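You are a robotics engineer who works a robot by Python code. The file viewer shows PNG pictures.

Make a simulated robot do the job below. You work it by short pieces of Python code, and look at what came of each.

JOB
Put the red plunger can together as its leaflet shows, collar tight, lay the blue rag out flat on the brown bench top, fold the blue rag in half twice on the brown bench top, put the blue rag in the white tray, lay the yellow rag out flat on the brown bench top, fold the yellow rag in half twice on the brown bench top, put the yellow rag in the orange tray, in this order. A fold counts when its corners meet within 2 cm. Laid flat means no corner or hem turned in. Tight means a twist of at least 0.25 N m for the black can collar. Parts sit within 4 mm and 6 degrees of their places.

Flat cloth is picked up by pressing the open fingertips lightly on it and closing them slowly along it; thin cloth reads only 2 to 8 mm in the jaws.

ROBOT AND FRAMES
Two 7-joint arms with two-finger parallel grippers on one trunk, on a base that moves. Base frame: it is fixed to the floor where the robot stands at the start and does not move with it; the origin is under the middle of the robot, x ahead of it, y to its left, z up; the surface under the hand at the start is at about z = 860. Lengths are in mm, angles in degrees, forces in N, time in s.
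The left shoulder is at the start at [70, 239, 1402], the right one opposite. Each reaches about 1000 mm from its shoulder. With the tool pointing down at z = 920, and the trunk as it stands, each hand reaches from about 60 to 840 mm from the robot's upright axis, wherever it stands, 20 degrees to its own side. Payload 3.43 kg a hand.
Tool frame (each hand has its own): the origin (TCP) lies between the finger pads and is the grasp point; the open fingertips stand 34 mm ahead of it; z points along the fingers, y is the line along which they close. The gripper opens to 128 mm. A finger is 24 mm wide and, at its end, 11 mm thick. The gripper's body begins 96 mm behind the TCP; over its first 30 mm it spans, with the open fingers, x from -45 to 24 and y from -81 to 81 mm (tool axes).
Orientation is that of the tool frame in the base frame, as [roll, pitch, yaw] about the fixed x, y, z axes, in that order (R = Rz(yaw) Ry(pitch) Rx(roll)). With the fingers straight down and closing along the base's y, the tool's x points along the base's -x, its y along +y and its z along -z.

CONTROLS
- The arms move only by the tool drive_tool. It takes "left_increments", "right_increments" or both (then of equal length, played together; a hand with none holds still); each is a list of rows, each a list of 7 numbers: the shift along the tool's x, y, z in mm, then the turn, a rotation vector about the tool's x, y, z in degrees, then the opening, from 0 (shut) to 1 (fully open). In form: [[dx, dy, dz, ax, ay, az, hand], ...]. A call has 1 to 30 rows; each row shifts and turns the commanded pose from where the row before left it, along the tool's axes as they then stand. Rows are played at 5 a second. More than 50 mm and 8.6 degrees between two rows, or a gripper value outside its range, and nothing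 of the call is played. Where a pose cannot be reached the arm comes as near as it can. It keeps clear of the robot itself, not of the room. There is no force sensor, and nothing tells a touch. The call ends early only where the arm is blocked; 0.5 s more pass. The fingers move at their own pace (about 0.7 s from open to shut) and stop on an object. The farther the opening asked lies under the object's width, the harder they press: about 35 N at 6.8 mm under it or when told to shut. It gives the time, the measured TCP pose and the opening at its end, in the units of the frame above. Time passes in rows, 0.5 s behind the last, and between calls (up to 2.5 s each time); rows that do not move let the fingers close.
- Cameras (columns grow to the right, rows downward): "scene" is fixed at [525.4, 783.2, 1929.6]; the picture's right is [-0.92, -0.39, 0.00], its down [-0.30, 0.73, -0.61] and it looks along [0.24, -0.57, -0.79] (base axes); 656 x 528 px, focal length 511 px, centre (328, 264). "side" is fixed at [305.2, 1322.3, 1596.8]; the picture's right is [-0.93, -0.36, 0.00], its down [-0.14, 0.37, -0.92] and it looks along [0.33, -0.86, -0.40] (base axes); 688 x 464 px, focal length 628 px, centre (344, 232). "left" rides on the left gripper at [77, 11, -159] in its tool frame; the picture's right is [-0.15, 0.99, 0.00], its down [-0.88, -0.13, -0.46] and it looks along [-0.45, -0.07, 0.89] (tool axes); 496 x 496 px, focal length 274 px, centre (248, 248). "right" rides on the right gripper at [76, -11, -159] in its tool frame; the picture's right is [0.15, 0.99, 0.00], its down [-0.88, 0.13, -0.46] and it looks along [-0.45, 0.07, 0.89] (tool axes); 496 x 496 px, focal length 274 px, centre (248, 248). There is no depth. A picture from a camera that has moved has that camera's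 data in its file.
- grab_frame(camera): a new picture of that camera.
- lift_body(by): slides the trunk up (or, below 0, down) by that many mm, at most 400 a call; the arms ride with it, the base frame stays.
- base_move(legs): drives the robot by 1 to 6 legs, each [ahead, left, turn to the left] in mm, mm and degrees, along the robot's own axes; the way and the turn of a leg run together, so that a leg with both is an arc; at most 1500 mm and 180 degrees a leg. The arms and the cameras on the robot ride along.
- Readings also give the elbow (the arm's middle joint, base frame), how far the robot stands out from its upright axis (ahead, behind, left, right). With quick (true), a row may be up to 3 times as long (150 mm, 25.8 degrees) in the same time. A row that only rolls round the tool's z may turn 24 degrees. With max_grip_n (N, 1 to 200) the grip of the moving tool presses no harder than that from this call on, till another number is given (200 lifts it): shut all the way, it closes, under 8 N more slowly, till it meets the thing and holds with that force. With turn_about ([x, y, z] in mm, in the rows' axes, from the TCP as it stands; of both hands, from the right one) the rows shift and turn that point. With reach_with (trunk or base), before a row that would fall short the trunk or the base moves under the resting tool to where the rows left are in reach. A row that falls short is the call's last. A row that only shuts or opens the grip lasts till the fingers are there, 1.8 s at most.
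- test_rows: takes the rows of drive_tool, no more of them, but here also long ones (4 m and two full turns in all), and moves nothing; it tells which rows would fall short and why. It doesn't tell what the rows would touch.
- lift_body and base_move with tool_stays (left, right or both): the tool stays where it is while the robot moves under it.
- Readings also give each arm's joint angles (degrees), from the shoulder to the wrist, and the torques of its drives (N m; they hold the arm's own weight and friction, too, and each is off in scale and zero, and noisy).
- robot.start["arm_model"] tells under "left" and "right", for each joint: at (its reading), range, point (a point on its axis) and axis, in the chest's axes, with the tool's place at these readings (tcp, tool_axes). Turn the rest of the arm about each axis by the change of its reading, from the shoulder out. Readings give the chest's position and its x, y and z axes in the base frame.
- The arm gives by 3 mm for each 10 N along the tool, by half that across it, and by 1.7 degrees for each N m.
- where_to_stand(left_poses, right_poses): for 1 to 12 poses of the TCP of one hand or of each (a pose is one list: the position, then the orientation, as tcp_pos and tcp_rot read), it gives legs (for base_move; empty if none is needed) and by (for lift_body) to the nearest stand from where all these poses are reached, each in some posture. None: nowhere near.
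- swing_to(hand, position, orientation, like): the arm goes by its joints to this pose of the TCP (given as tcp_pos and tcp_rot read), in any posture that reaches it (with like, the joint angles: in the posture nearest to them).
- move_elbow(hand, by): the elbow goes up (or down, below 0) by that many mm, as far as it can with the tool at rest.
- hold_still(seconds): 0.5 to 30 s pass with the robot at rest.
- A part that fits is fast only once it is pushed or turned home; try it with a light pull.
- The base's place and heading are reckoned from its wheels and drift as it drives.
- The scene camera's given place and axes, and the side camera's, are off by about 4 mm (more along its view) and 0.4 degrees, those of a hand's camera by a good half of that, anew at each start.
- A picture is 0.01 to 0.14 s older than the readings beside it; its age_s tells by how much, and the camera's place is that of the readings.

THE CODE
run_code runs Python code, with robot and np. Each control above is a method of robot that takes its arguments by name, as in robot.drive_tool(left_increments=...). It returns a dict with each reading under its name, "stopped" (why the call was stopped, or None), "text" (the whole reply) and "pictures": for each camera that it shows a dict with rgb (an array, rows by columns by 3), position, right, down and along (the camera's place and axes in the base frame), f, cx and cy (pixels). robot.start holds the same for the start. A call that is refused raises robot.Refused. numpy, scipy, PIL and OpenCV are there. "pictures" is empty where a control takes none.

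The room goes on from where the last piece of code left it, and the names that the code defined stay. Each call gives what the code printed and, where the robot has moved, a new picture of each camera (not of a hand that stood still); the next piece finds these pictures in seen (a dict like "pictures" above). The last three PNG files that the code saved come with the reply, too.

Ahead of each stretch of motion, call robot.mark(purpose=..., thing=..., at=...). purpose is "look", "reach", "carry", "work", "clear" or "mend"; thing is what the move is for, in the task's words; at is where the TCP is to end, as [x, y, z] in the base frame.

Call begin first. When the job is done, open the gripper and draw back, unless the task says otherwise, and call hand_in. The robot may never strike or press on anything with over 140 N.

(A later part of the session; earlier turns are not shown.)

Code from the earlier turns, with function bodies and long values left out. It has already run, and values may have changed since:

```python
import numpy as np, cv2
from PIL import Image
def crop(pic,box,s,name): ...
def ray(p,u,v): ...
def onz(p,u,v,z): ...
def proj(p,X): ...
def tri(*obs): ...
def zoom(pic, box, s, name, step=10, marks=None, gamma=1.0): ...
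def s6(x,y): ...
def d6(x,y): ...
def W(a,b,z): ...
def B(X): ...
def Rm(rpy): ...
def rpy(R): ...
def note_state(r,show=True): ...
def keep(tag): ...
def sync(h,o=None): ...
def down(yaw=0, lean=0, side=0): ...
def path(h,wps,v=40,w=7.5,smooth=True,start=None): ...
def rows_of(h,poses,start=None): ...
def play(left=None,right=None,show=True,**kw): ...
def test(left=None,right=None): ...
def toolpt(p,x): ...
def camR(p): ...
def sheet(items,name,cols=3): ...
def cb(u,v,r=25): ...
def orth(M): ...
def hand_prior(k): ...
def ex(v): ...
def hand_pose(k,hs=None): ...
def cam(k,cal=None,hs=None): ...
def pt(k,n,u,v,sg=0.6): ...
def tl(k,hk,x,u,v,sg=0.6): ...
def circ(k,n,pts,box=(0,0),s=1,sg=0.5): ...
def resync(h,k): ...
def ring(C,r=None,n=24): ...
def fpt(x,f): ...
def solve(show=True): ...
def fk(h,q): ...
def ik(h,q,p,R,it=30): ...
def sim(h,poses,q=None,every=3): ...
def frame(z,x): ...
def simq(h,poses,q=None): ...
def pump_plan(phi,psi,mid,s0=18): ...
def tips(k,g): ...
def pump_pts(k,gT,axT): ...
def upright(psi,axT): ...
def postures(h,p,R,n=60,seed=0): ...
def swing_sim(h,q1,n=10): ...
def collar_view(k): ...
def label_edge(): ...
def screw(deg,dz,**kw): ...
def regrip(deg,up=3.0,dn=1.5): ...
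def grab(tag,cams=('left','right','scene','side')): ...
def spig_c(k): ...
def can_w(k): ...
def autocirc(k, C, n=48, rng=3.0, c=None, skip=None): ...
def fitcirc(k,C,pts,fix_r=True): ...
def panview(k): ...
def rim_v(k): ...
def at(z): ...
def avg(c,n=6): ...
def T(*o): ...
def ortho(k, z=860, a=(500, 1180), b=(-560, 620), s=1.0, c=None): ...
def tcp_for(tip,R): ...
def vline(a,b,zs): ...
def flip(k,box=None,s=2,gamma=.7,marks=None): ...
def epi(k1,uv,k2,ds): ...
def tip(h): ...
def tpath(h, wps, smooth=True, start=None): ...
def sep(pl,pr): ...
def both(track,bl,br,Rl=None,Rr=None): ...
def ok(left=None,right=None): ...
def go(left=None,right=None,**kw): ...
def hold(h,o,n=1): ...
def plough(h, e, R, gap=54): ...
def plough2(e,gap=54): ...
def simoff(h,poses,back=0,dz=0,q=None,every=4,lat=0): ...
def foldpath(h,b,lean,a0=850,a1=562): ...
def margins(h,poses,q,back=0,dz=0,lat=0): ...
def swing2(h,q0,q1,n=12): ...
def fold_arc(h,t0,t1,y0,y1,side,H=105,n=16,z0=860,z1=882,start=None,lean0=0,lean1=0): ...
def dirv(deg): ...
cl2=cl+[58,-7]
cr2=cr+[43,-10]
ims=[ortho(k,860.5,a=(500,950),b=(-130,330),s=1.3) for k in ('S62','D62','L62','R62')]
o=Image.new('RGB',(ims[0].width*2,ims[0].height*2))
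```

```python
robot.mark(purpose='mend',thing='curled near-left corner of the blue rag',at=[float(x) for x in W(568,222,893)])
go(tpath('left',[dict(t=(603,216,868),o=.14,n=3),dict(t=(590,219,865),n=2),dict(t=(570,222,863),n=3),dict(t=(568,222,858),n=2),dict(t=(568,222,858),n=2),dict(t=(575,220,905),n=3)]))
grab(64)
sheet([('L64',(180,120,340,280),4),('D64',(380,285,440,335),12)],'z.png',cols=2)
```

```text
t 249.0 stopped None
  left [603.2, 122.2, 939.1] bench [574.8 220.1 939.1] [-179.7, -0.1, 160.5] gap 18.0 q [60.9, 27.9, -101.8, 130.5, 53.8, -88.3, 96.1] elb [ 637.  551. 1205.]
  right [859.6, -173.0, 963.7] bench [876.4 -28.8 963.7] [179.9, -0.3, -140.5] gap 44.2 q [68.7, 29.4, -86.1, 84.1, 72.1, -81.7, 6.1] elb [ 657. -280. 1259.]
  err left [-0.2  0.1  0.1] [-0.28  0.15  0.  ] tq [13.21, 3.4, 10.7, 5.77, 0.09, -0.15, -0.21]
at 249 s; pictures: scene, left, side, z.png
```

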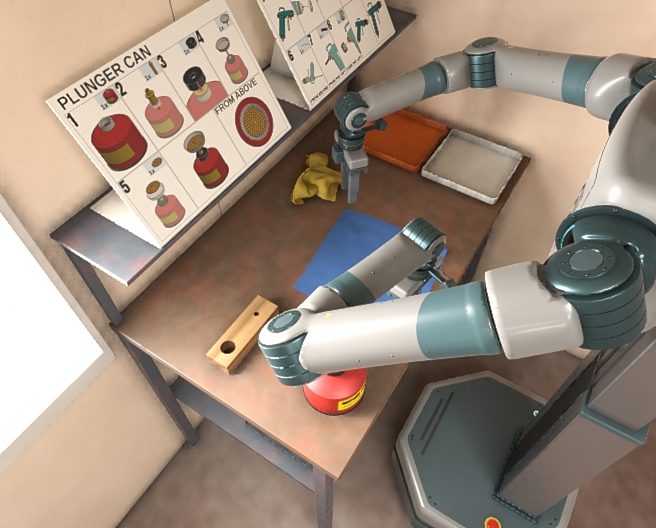

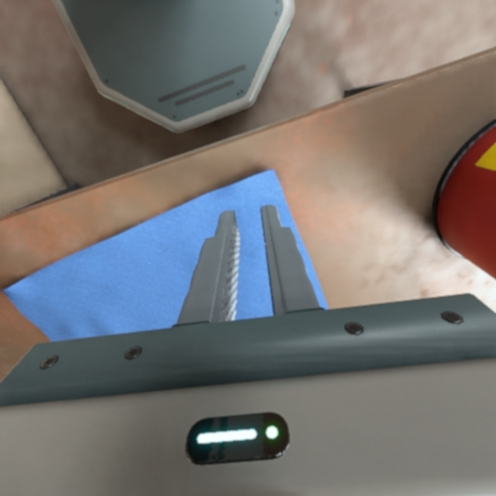

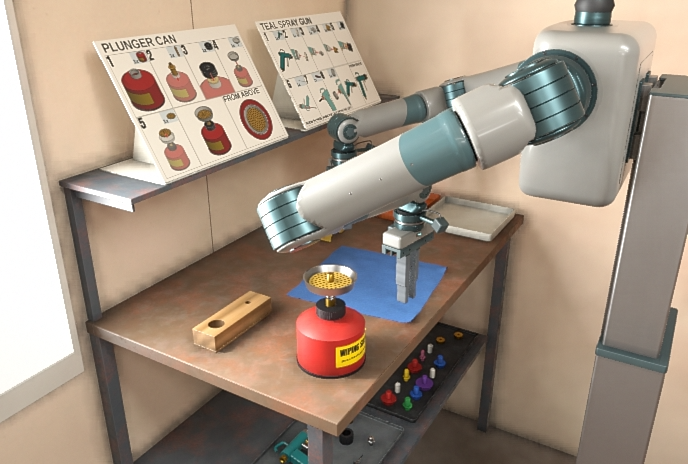

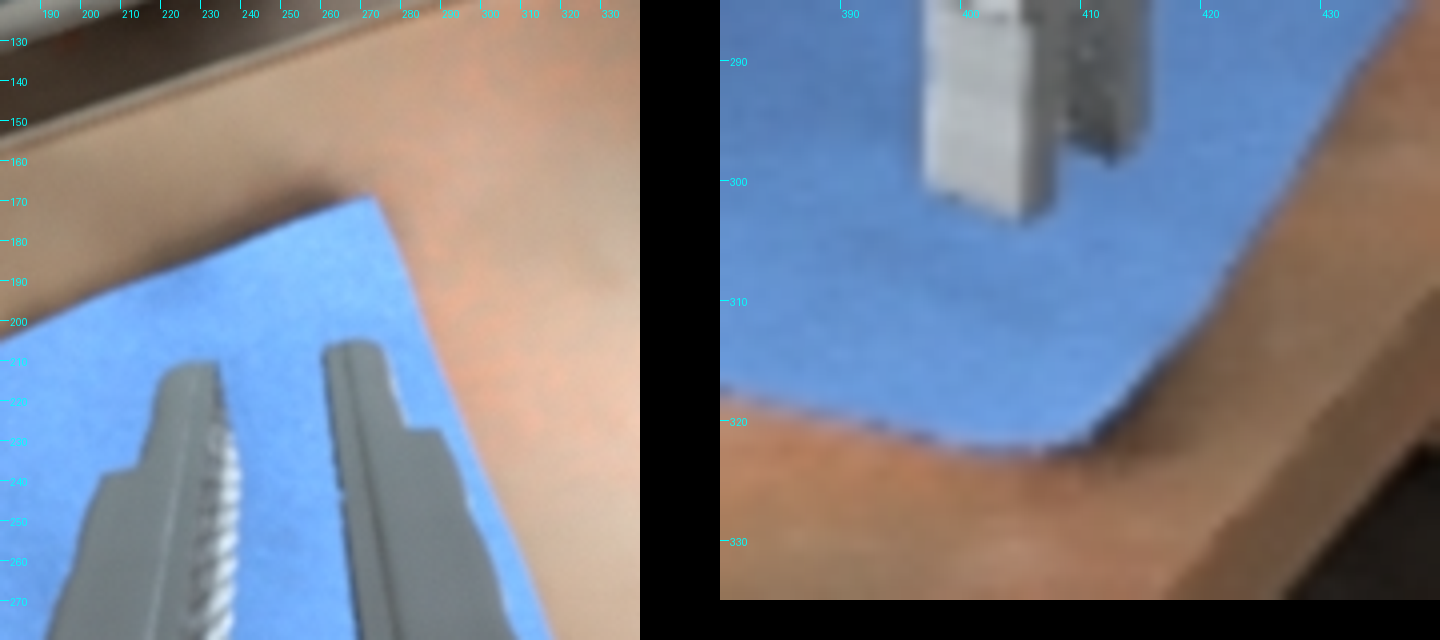

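```python
NL=B(onz(cam('L64'),273.5,168.5,864))[:2];NR=B(onz(cam('L64'),1.5,290,861))[:2]
print('NL',NL,T(('L64',273.5,168.5),('D64',411,321.5)),'NR',NR,T(('S64',447.5,249),('D64',446.5,267)))
FL=B(onz(cam('L62'),266.5,193.5,861))[:2];FR=B(onz(cam('R62'),234,196,861))[:2];print(FL,FR)
cl=FL-26*dirv(49);cr=FR-26*dirv(-41)
robot.mark(purpose='reach',thing='far corners of the blue rag',at=[float(x) for x in W(*cl,892)])
pl=tpath('left',[dict(t=(cl[0]-60,cl[1]-5,915),R=down(322),o=.3125,n=6),dict(t=(*cl,880),R=down(319),n=3)])
pr=tpath('right',[dict(n=5),dict(t=(*cr,880),R=down(49),o=.3125,n=4)])
go(pl,pr);grab(65)
sheet([('L65',(190,160,320,290),5),('R65',(190,160,320,290),5)],'z.png',cols=2)
```

```text
NL [550.9 249.6] (array([548.4, 249.1, 870.1]), [1.3, 1.3]) NR [580.8 -56.8] (array([578.9, -45.9, 868.2]), [0.0, 0.0])
[866.7 270.7] [886.6 -40.3]
t 251.6 stopped None
  left [878.5, 106.0, 912.4] bench [849.  249.5 912.4] [179.8, -0.1, 129.7] gap 40.1 q [71.4, 23.9, -99.5, 84.2, 73.6, -71.9, 23.8] elb [ 680.  525. 1266.]
  right [852.3, -166.3, 914.0] bench [868.1 -23.3 914. ] [179.9, 0.1, -140.5] gap 39.2 q [64.7, 28.2, -87.0, 81.8, 68.8, -77.8, 5.9] elb [ 646. -273. 1234.]
  err left [-0.7 -1.5 -1.6] [ 0.22 -0.06  0.2 ] tq [18.31, 2.73, 12.63, 2.78, -0.06, -0.12, -0.09]
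  err right [ 1.1 -0.1  0. ] [0.14 0.01 0.  ] tq [27.78, 2.63, 8.38, 2.5, -0.13, 0.25, -0.05]
at 252 s; pictures: scene, right, left, side, z.png
```

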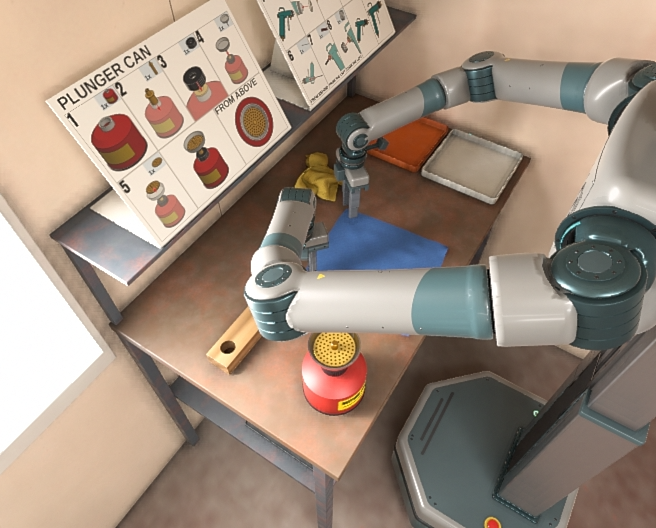

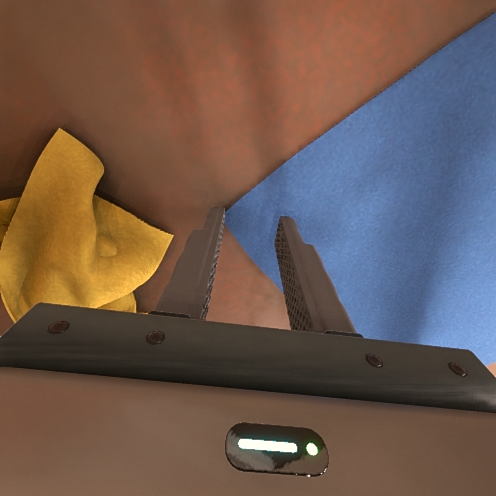

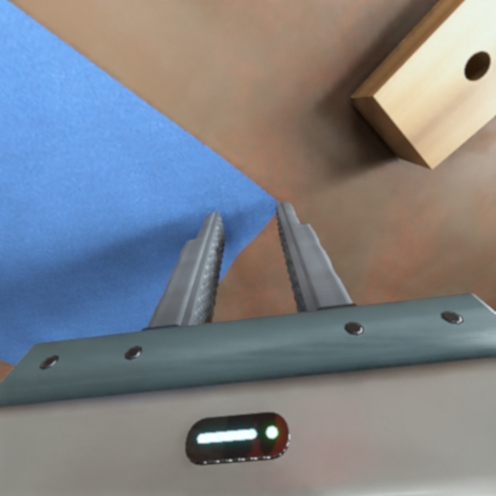

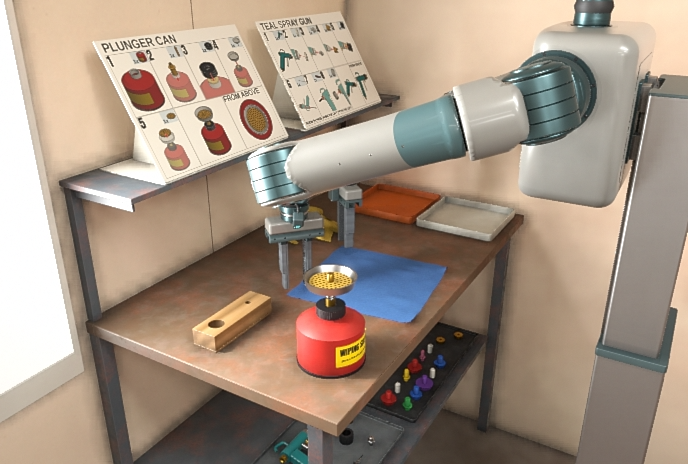

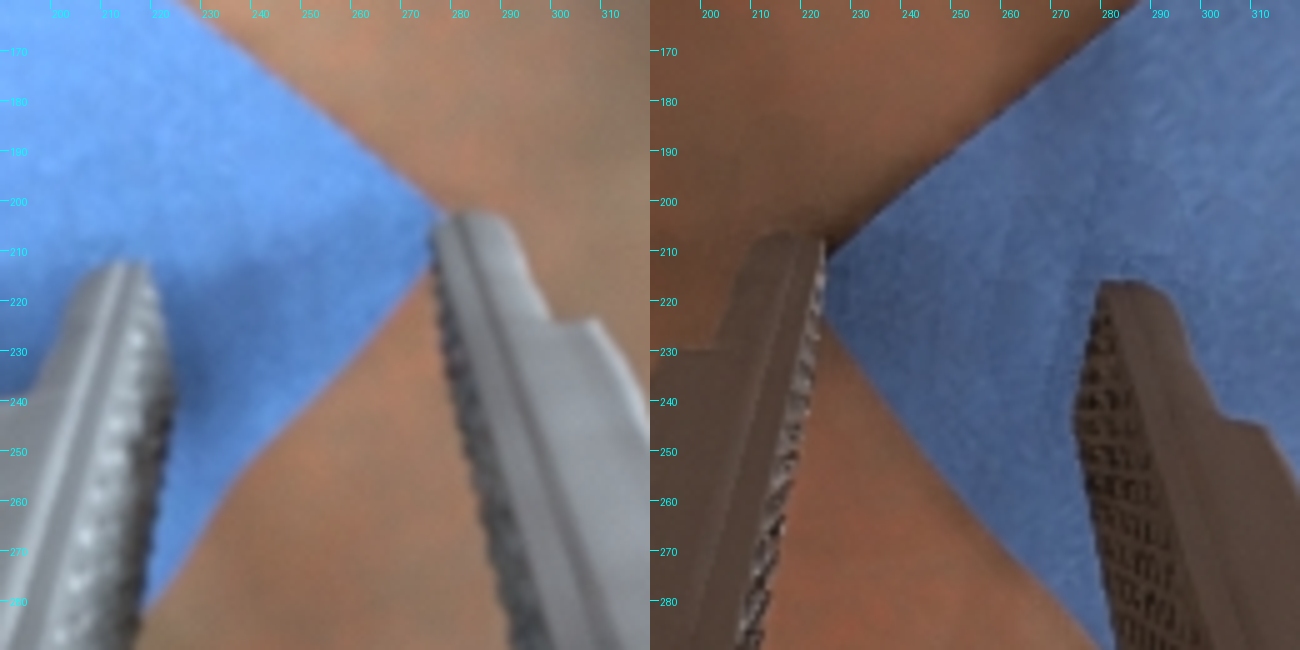

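```python
go(tpath('left',[dict(t=(*cl,858.5),n=3)]),tpath('right',[dict(t=(*cr,858.5),n=3)]),show=False)
pl_=cl-18*dirv(49);pr_=cr-18*dirv(-41)
go(tpath('left',[dict(t=(*pl_,858.5),o=0,n=7)],smooth=False)+[],tpath('right',[dict(t=(*pr_,858.5),o=0,n=7)],smooth=False))
grab(66)
sheet([('L66',(190,160,320,290),5),('R66',(190,160,320,290),5)],'z.png',cols=2)
```

```text
t 254.5 stopped None
  left [865.6, 96.2, 894.7] bench [837.9 237.7 894.7] [179.6, 0.0, 129.6] gap 2.3 q [70.0, 22.3, -100.6, 83.7, 72.0, -70.5, 25.8] elb [ 677.  513. 1257.]
  right [839.6, -151.4, 895.4] bench [853.1 -10.7 895.4] [-179.9, 0.2, -140.6] gap 2.6 q [62.8, 27.2, -87.4, 82.2, 66.7, -76.9, 7.9] elb [ 644. -268. 1223.]
  err left [0.  0.3 2.2] [ 0.3  -0.26  0.1 ] tq [14.3, 0.71, 8.64, 2.96, 0.28, -0.1, -0.07]
  err right [-0.3  0.7  2.9] [ 0.09 -0.21 -0.1 ] tq [21.52, 2.05, 5.11, 2.84, 0.2, 0.17, 0.04]
at 255 s; pictures: scene, right, left, side, z.png
```

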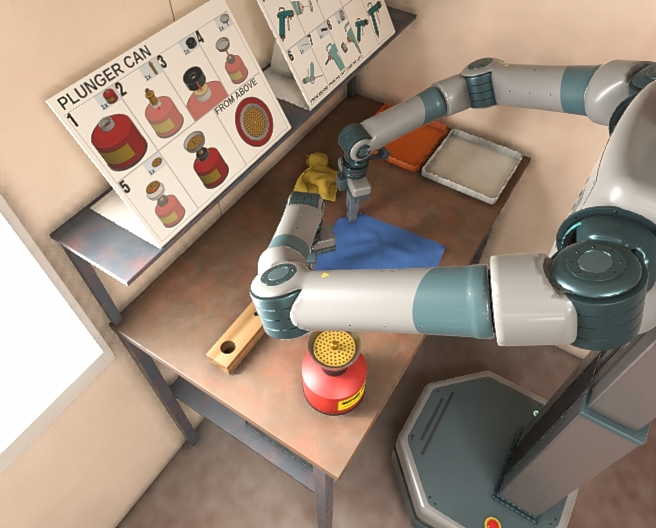

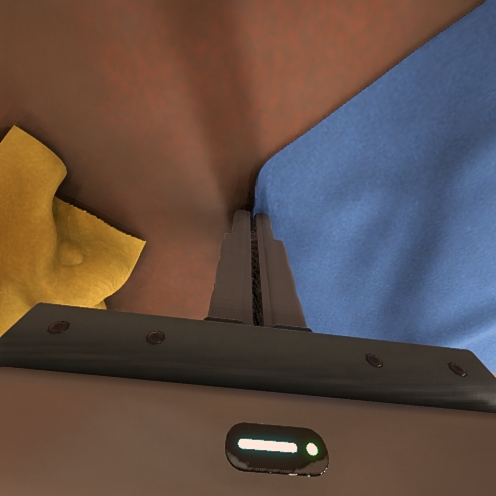

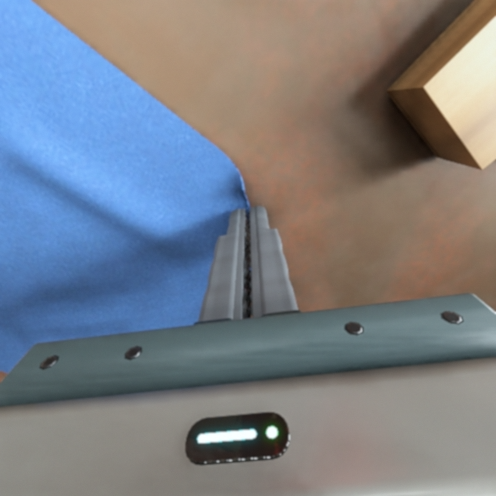

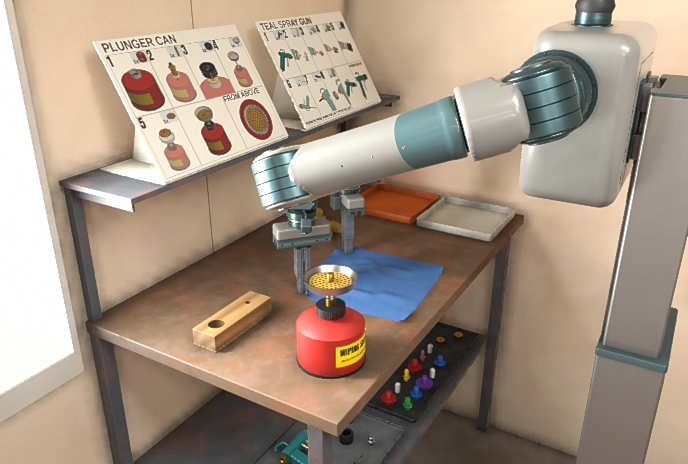

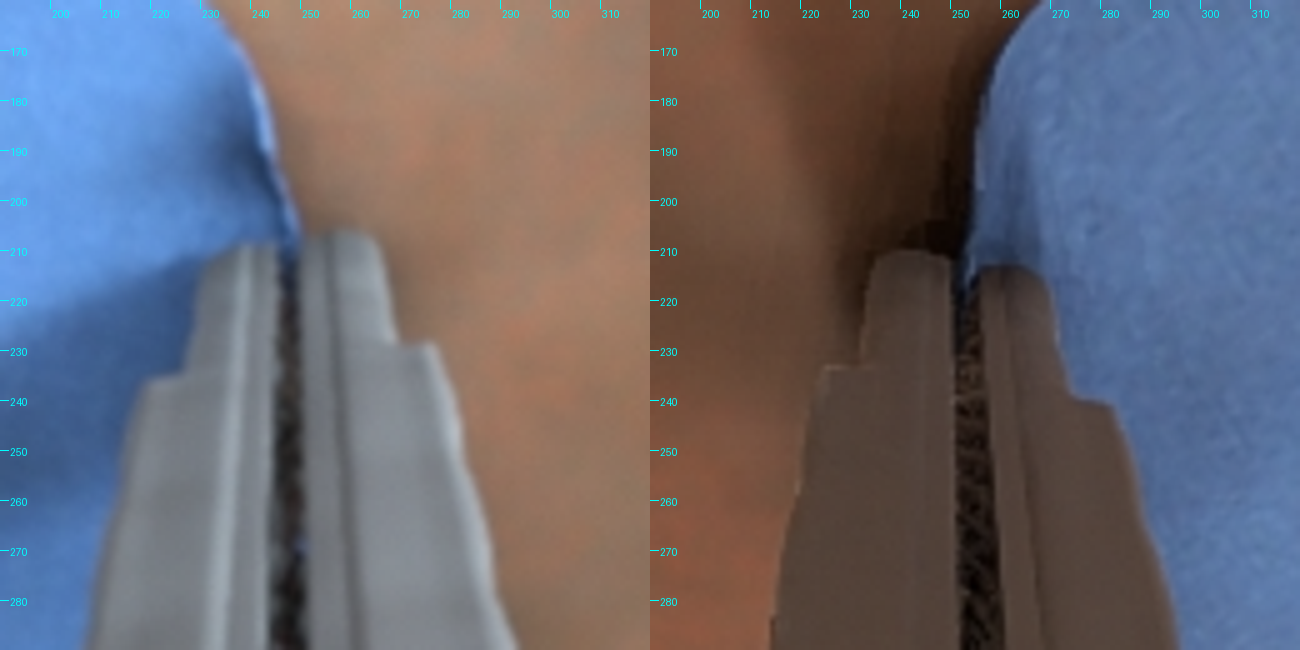

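```python
ims=[ortho(k,861,a=(500,950),b=(-130,330),s=1.3) for k in ('S66','D66','L66','R66')]
o=Image.new('RGB',(ims[0].width*2,ims[0].height*2))
for i,im in enumerate(ims): o.paste(im,((i%2)*im.width,(i//2)*im.height))
o.save('ortho.png')
sheet([('D66',(380,250,460,335),8),('D65',(380,250,460,335),8)],'z.png',cols=2)
```

```text
at 255 s; pictures: ortho.png, z.png
```

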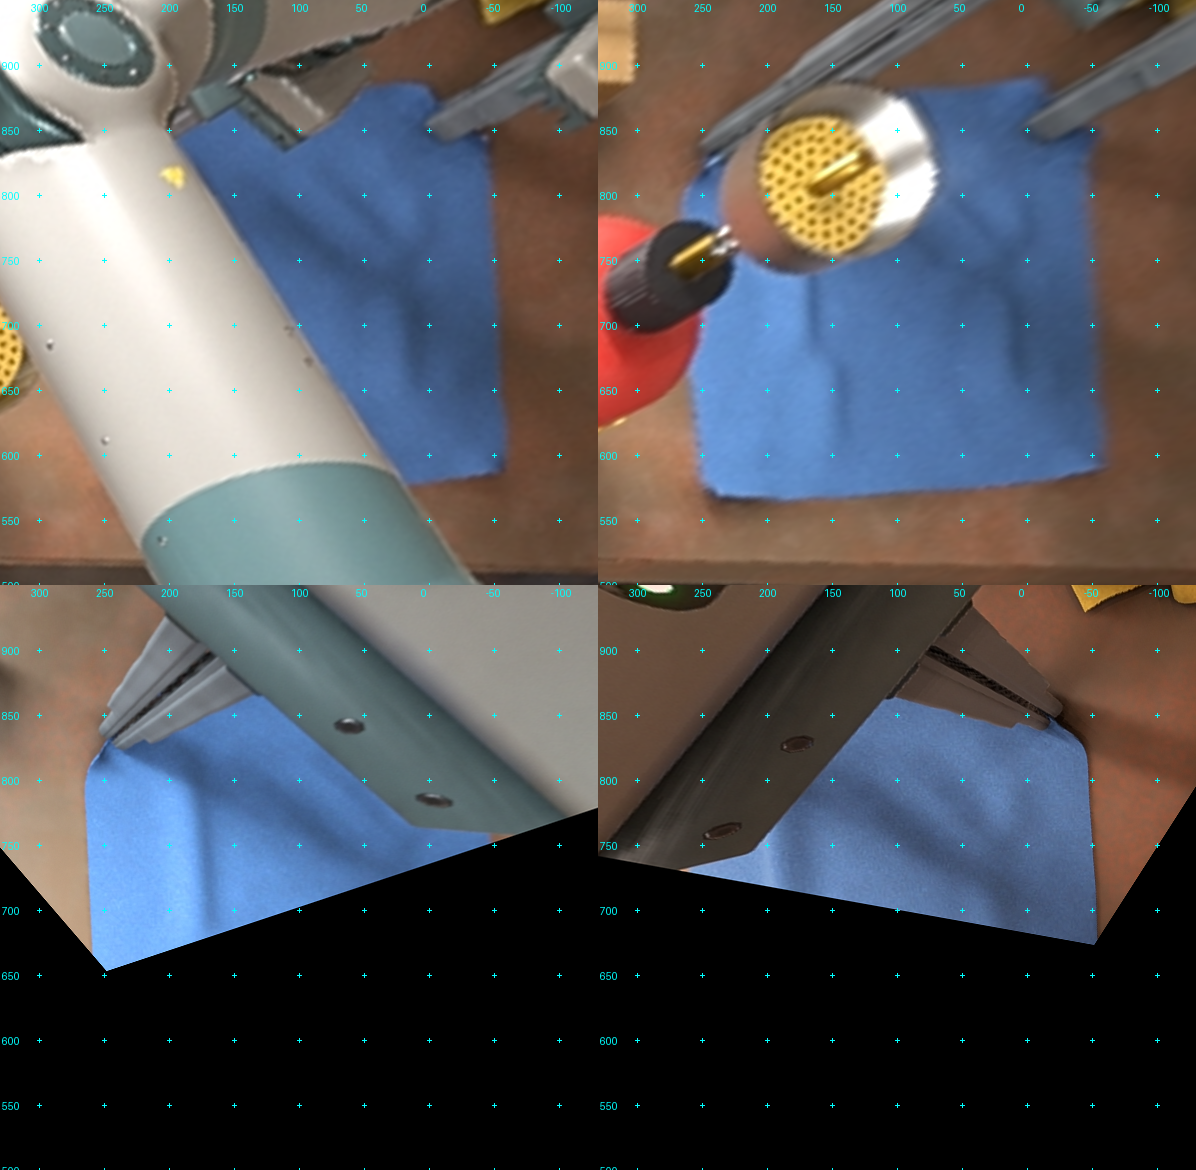

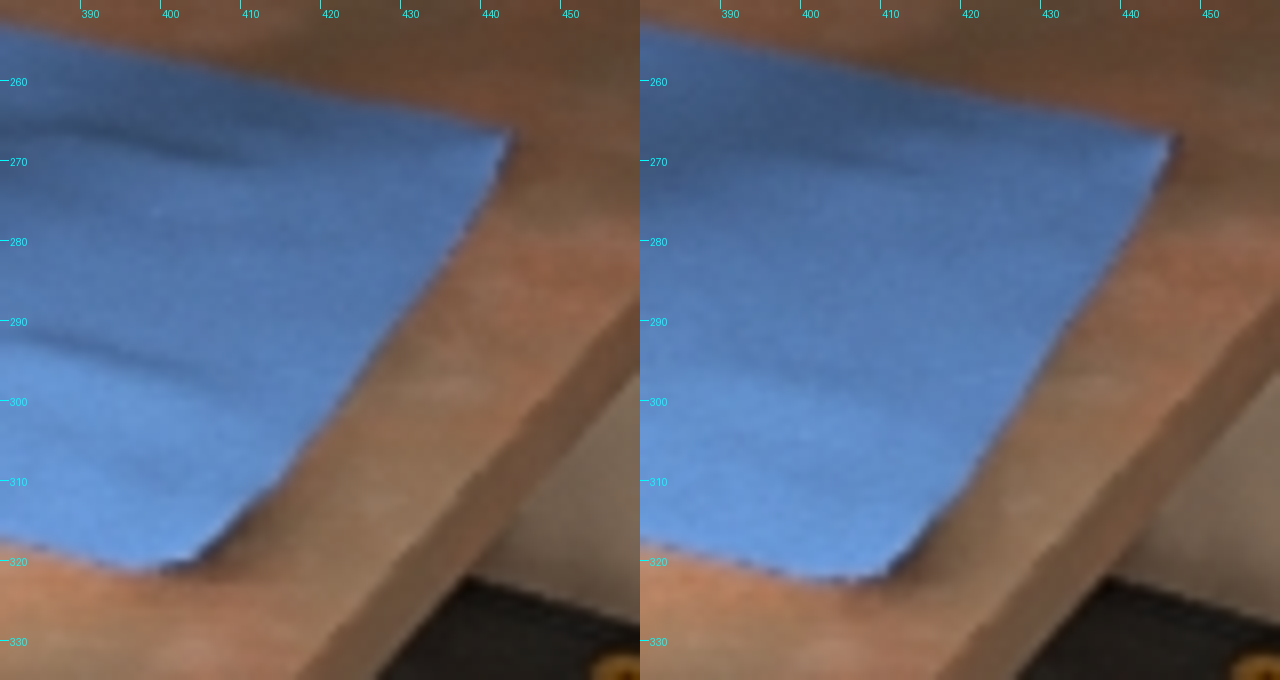

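```python
NL=np.array([561,248.]);NR=np.array([589,-59.]);u=dirv(4.7);v=dirv(94.7)
tl=NL+44*u-29*v;tr=NR+44*u+31*v;print(tl,tr,np.linalg.norm(tl-tr))
fl=fold_arc('left',pl_,tl,319,229.5,-35,H=92,n=18,z0=860,z1=886);fr=fold_arc('right',pr_,tr,49,139.5,35,H=92,n=18,z0=860,z1=886)
print(sep(fl,fr));print(simq('left',fl)[1:],simq('right',fr)[1:]);sim('right',fr,every=6)
robot.mark(purpose='work',thing='blue rag, first fold',at=[float(x) for x in fl[-1][0]])
go(fl,fr);grab(67)
```

```text
[607.22826177 222.70281016] [630.31195125 -24.49894663] 248.27719444328068
[249, 249, 249, 249, 249, 249, 248, 248, 248, 248, 248, 248, 248, 248, 248, 248, 248, 248]
(np.float64(0.13889152079713343), array([ 90.,  46.,  17.,   6.,  90.,  35., 146.])) (np.float64(0.1664159908827651), array([100.,  51.,  38.,   8.,  94.,  32., 133.]))
0 tcp [847. -12. 907.] q [ 63.  28. -87.  84.  67. -78.   8.] elb [ 647. -272. 1225.] wr [ 847.  -12. 1143.] e 0.2
6 tcp [772. -16. 987.] q [ 69.  36. -91. 110.  65. -83.  -8.] elb [ 636. -326. 1272.] wr [ 754.  -14. 1223.] e 0.0
12 tcp [668. -27. 976.] q [  64.   48. -101.  135.   36.  -74.  -21.] elb [ 571. -396. 1260.] wr [ 592.  -65. 1196.] e 0.0
17 tcp [618. -39. 914.] q [  53.   59. -108.  132.   11.  -45.  -37.] elb [ 488. -449. 1243.] wr [ 530. -142. 1107.] e 0.0
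t 258.8 stopped None
  left [621.5, 133.6, 915.0] bench [590.9 234.3 915. ] [145.2, -0.1, 40.1] gap 1.9 q [61.0, 38.3, -124.8, 136.7, -1.7, -69.3, -5.9] elb [ 598.  624. 1213.]
  right [602.9, -140.9, 913.2] bench [617.9 -39.5 913.2] [-145.0, 0.0, -49.9] gap 2.6 q [53.0, 58.7, -108.1, 132.6, 10.6, -45.2, -37.7] elb [ 486. -448. 1246.]
  err left [-1.5 -1.   1.1] [0.21 0.09 0.1 ] tq [11.01, 6.36, 8.09, 7.37, -0.45, -0.1, -0.14]
  err right [ 0.2 -0.1 -0.7] [ 0.  -0.   0.1] tq [13.88, 12.05, 5.36, 5.54, -0.54, 0.74, -0.01]
at 259 s; pictures: scene, right, left, side
```

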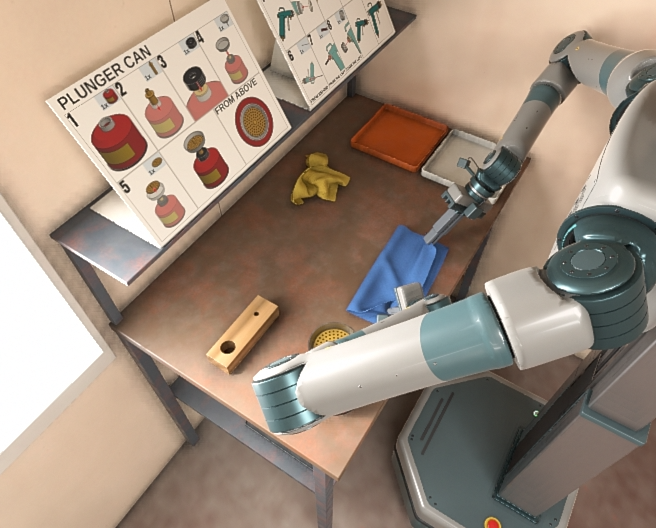

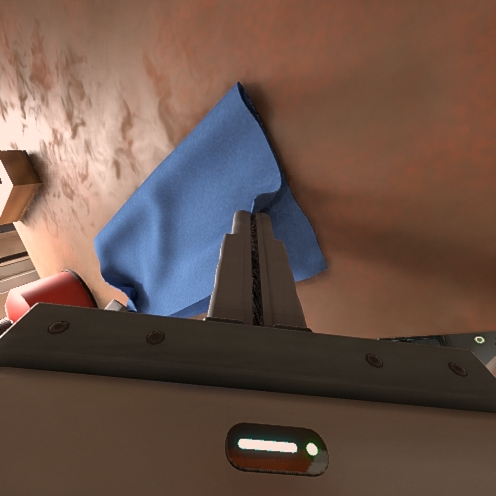

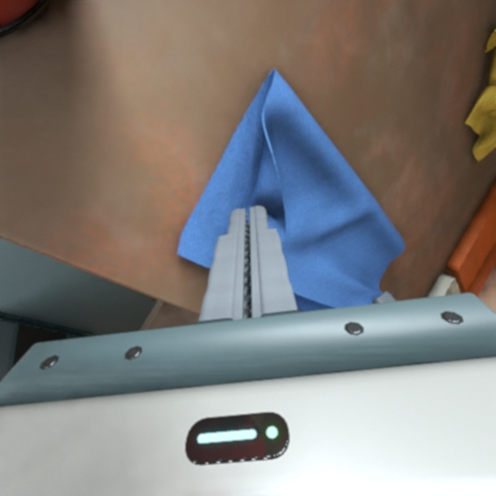

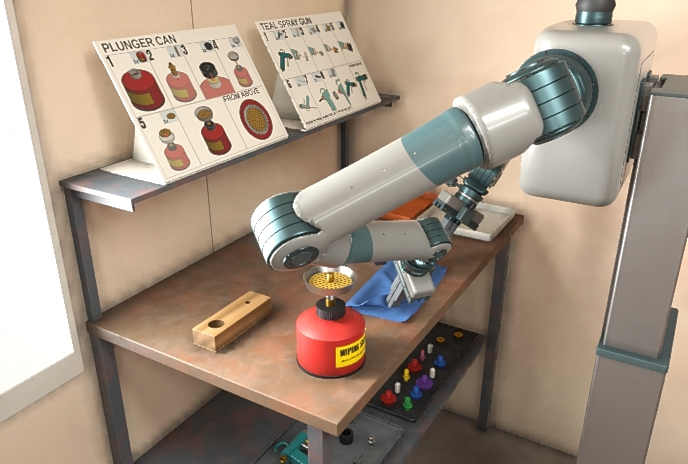

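```python
def ortho4(tag,z=862,a=(500,800),b=(-130,330),s=1.6,keys='SDLR',name='ortho.png'):
    ims=[ortho(k+str(tag),z,a=a,b=b,s=s) for k in keys]
    o=Image.new('RGB',(ims[0].width*2,ims[0].height*((len(ims)+1)//2)))
    for i,im in enumerate(ims): o.paste(im,((i%2)*im.width,(i//2)*im.height))
    o.save(name)
ortho4(67)
sheet([('L67',(160,55,420,315),3),('R67',(80,65,340,325),3)],'z.png',cols=2)
```

```text
at 259 s; pictures: ortho.png, z.png
```

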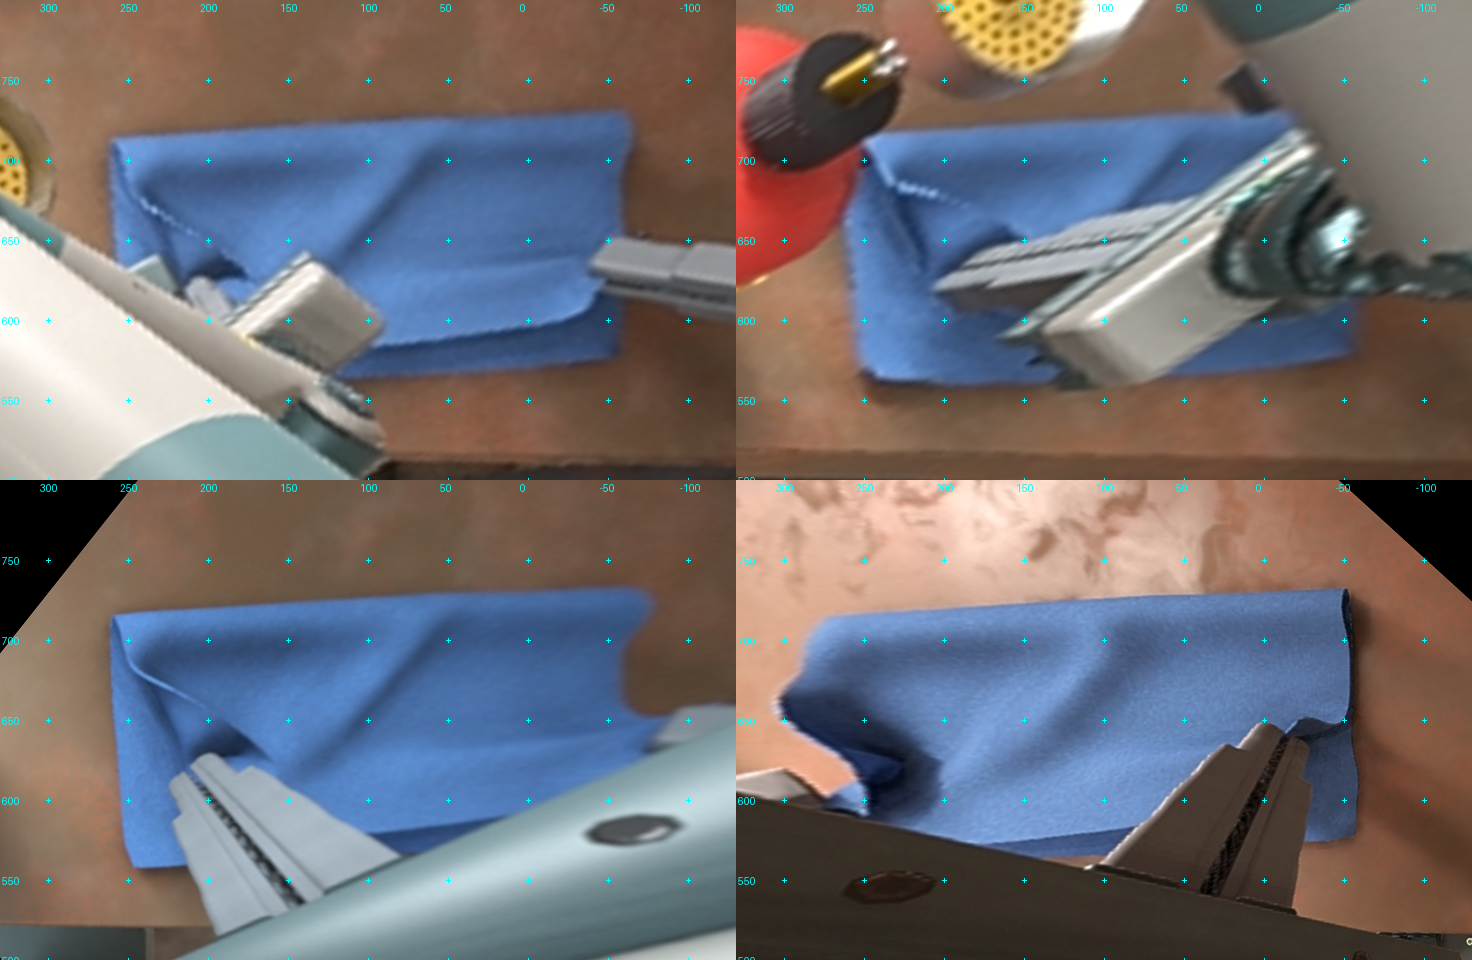

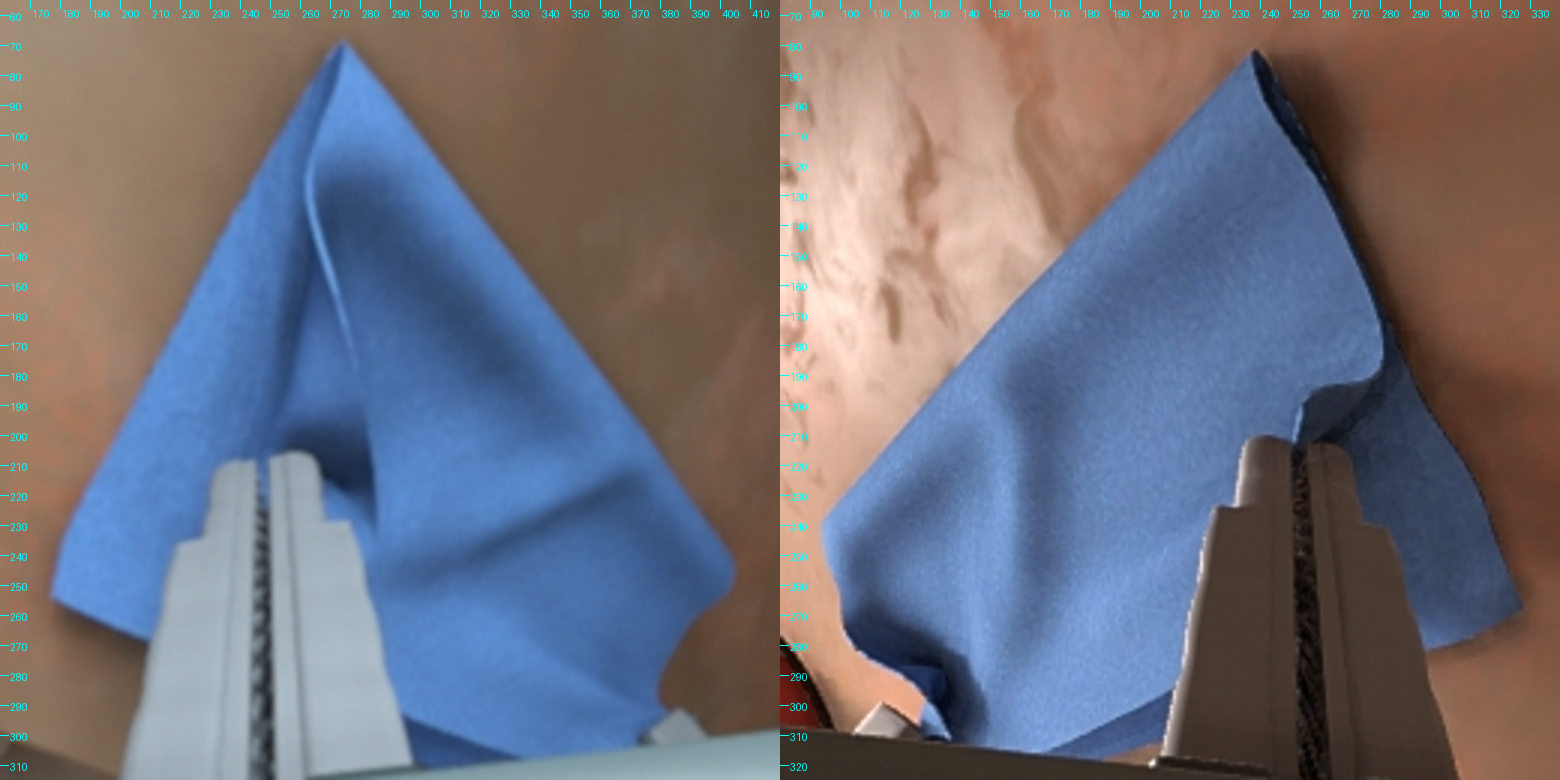

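```python
print('cam',B(cam('L67')['position']))
for z in (880,890,900,910):
    X=onz(cam('L67'),278,175,z);print(z,B(X),'S',proj(cam('S67'),X).round(1),'R',proj(cam('R67'),X).round(1),'D',proj(cam('D67'),X).round(1))
sheet([('D66',(290,245,450,345),5),('D67',(290,245,450,345),5),('S67',(300,260,460,360),5),('R67',(60,230,220,330),5)],'z.png',cols=2)
```

```text
cam [ 578.6  345.7 1050.3]
880 [651.7 218.1 880. ] S [376.7 305. ] R [115.7 273.2] D [375.3 299.7]
890 [647.4 225.6 890. ] S [377.1 305.8] R [107.8 280.2] D [375.5 297.7]
900 [643.1 233.1 900. ] S [377.5 306.5] R [ 99.7 287.4] D [375.8 295.7]
910 [638.8 240.6 910. ] S [377.9 307.3] R [ 91.5 294.6] D [376.1 293.7]
at 259 s; pictures: z.png
```

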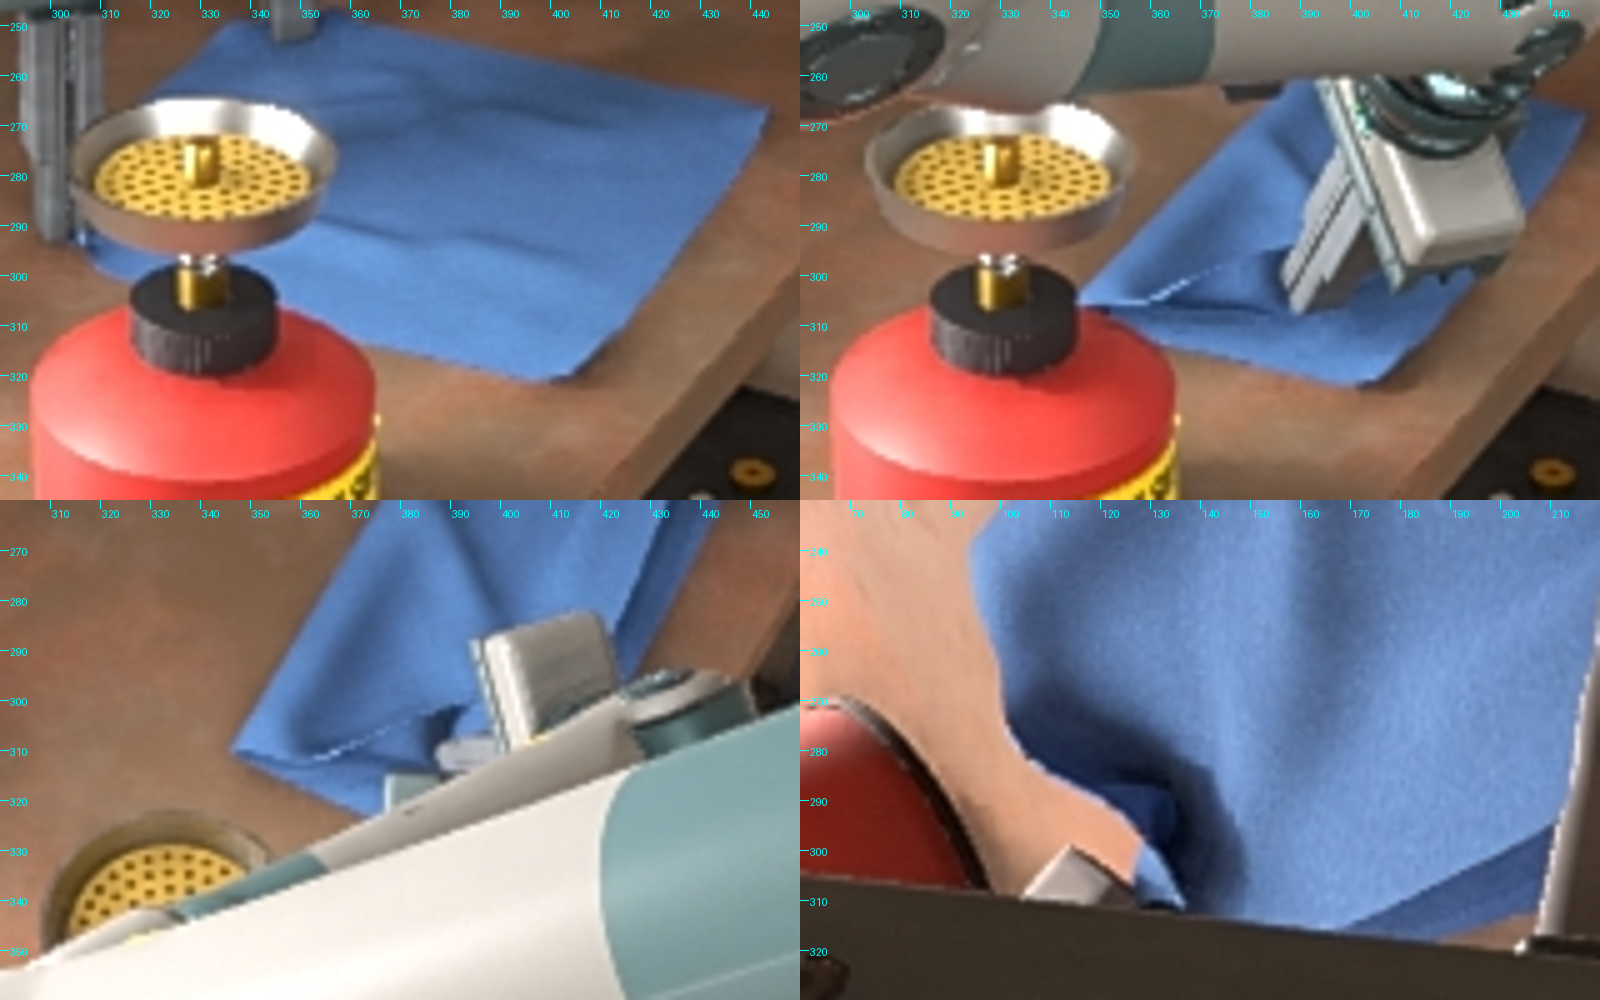

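```python
ol=dirv(139.7);or_=dirv(229.7)
robot.mark(purpose='clear',thing='blue rag, first fold',at=[float(x) for x in W(*(tl+20*ol),954)])
def rel(h,t,o,yaw,sd):
    return tpath(h,[dict(t=(*(t+9*o),879),n=2),dict(t=(*(t+11*o),879),o=.17,n=2),dict(t=(*(t+32*o),893),R=down(yaw,0,sd*.7),n=3),dict(t=(*(t+22*o),925),R=down(yaw),o=.25,n=4)])
pl=rel('left',tl,dirv(150),229.5,-35);pr=rel('right',tr,or_,139.5,35)
print([B(p+R@np.array([110,11,-159])).round() for p,R,o in pl])
go(pl,pr);grab(68);ortho4(68)
```

```text
[array([ 599.,  374., 1049.]), array([ 596.,  376., 1045.]), array([ 593.,  377., 1043.]), array([ 592.,  378., 1043.]), array([ 593.,  376., 1049.]), array([ 594.,  373., 1059.]), array([ 597.,  370., 1069.]), array([ 606.,  361., 1081.]), array([ 624.,  347., 1094.]), array([ 641.,  332., 1105.]), array([ 659.,  318., 1114.]), array([ 668.,  310., 1118.])]
t 262.2 stopped None
  left [618.5, 132.8, 959.1] bench [588.1 233.1 959.1] [179.9, -0.2, 40.3] gap 31.9 q [79.2, 25.0, -118.7, 131.9, 59.1, -73.4, -15.7] elb [ 689.  534. 1312.]
  right [600.2, -141.7, 959.7] bench [615.4 -40.7 959.7] [179.8, 0.0, -50.1] gap 31.8 q [75.1, 41.6, -112.1, 131.6, 59.5, -75.0, -43.3] elb [ 620. -359. 1303.]
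  err left [-0.1 -0.6  0.1] [ 0.09 -0.21  0.3 ] tq [14.99, 2.29, 10.43, 4.92, -0.04, -0.08, -0.13]
  err right [-0.7  0.6  0.7] [-0.15  0.13 -0.1 ] tq [20.58, 3.71, 7.01, 4.03, -0.19, 0.22, -0.02]
at 262 s; pictures: scene, right, left, side, ortho.png
```

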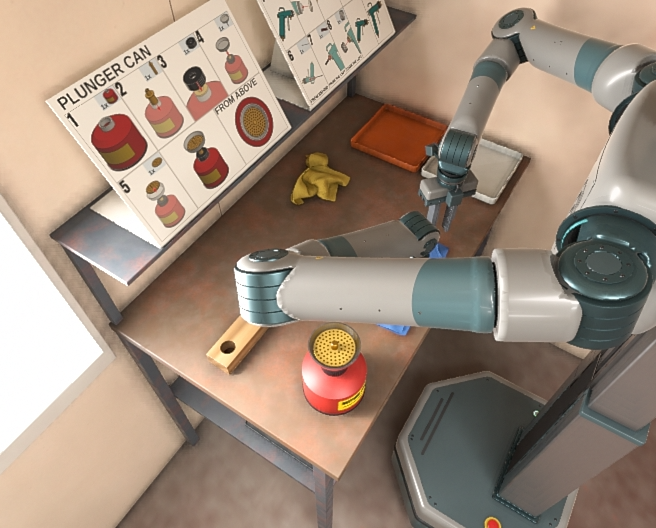

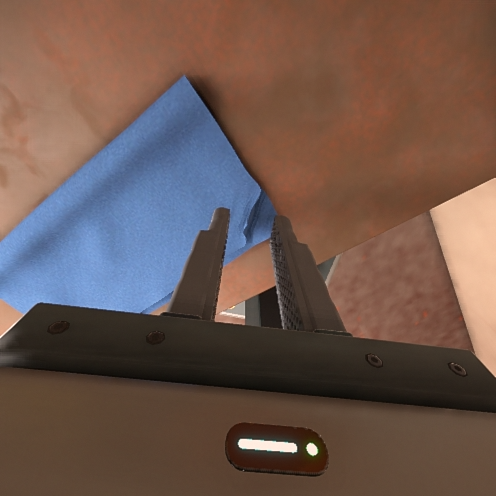

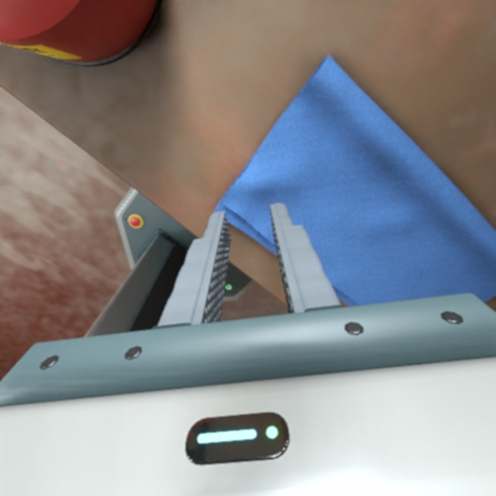

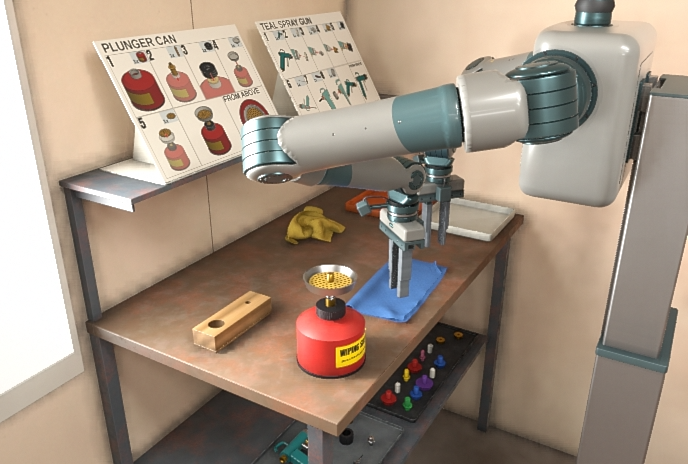

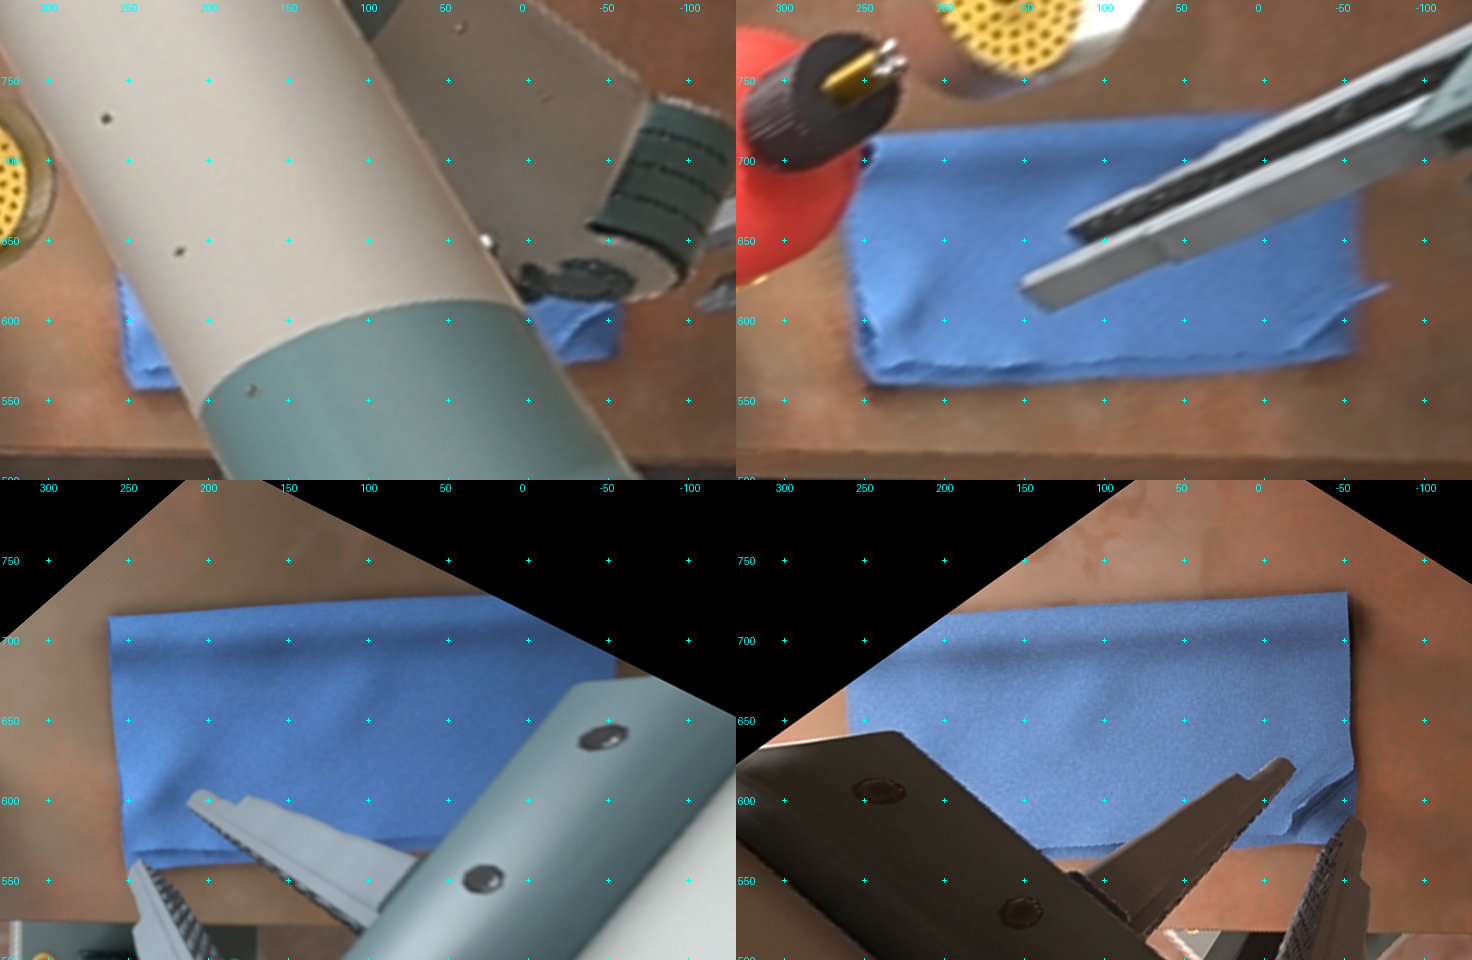

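```python
sheet([('R68',(210,165,300,275),6),('D68',(420,250,460,290),14),('S68',(420,232,465,277),12)],'z.png',cols=3)
print(T(('R68',243,229),('D68',435.5,261.5)),T(('R68',247,217),('D68',435.5,261.5)))
```

```text
(array([603.3, -25.9, 886.4]), [0.8, 0.8]) (array([608.2, -34.6, 881.3]), [2.2, 2.2])
at 262 s; pictures: z.png
```

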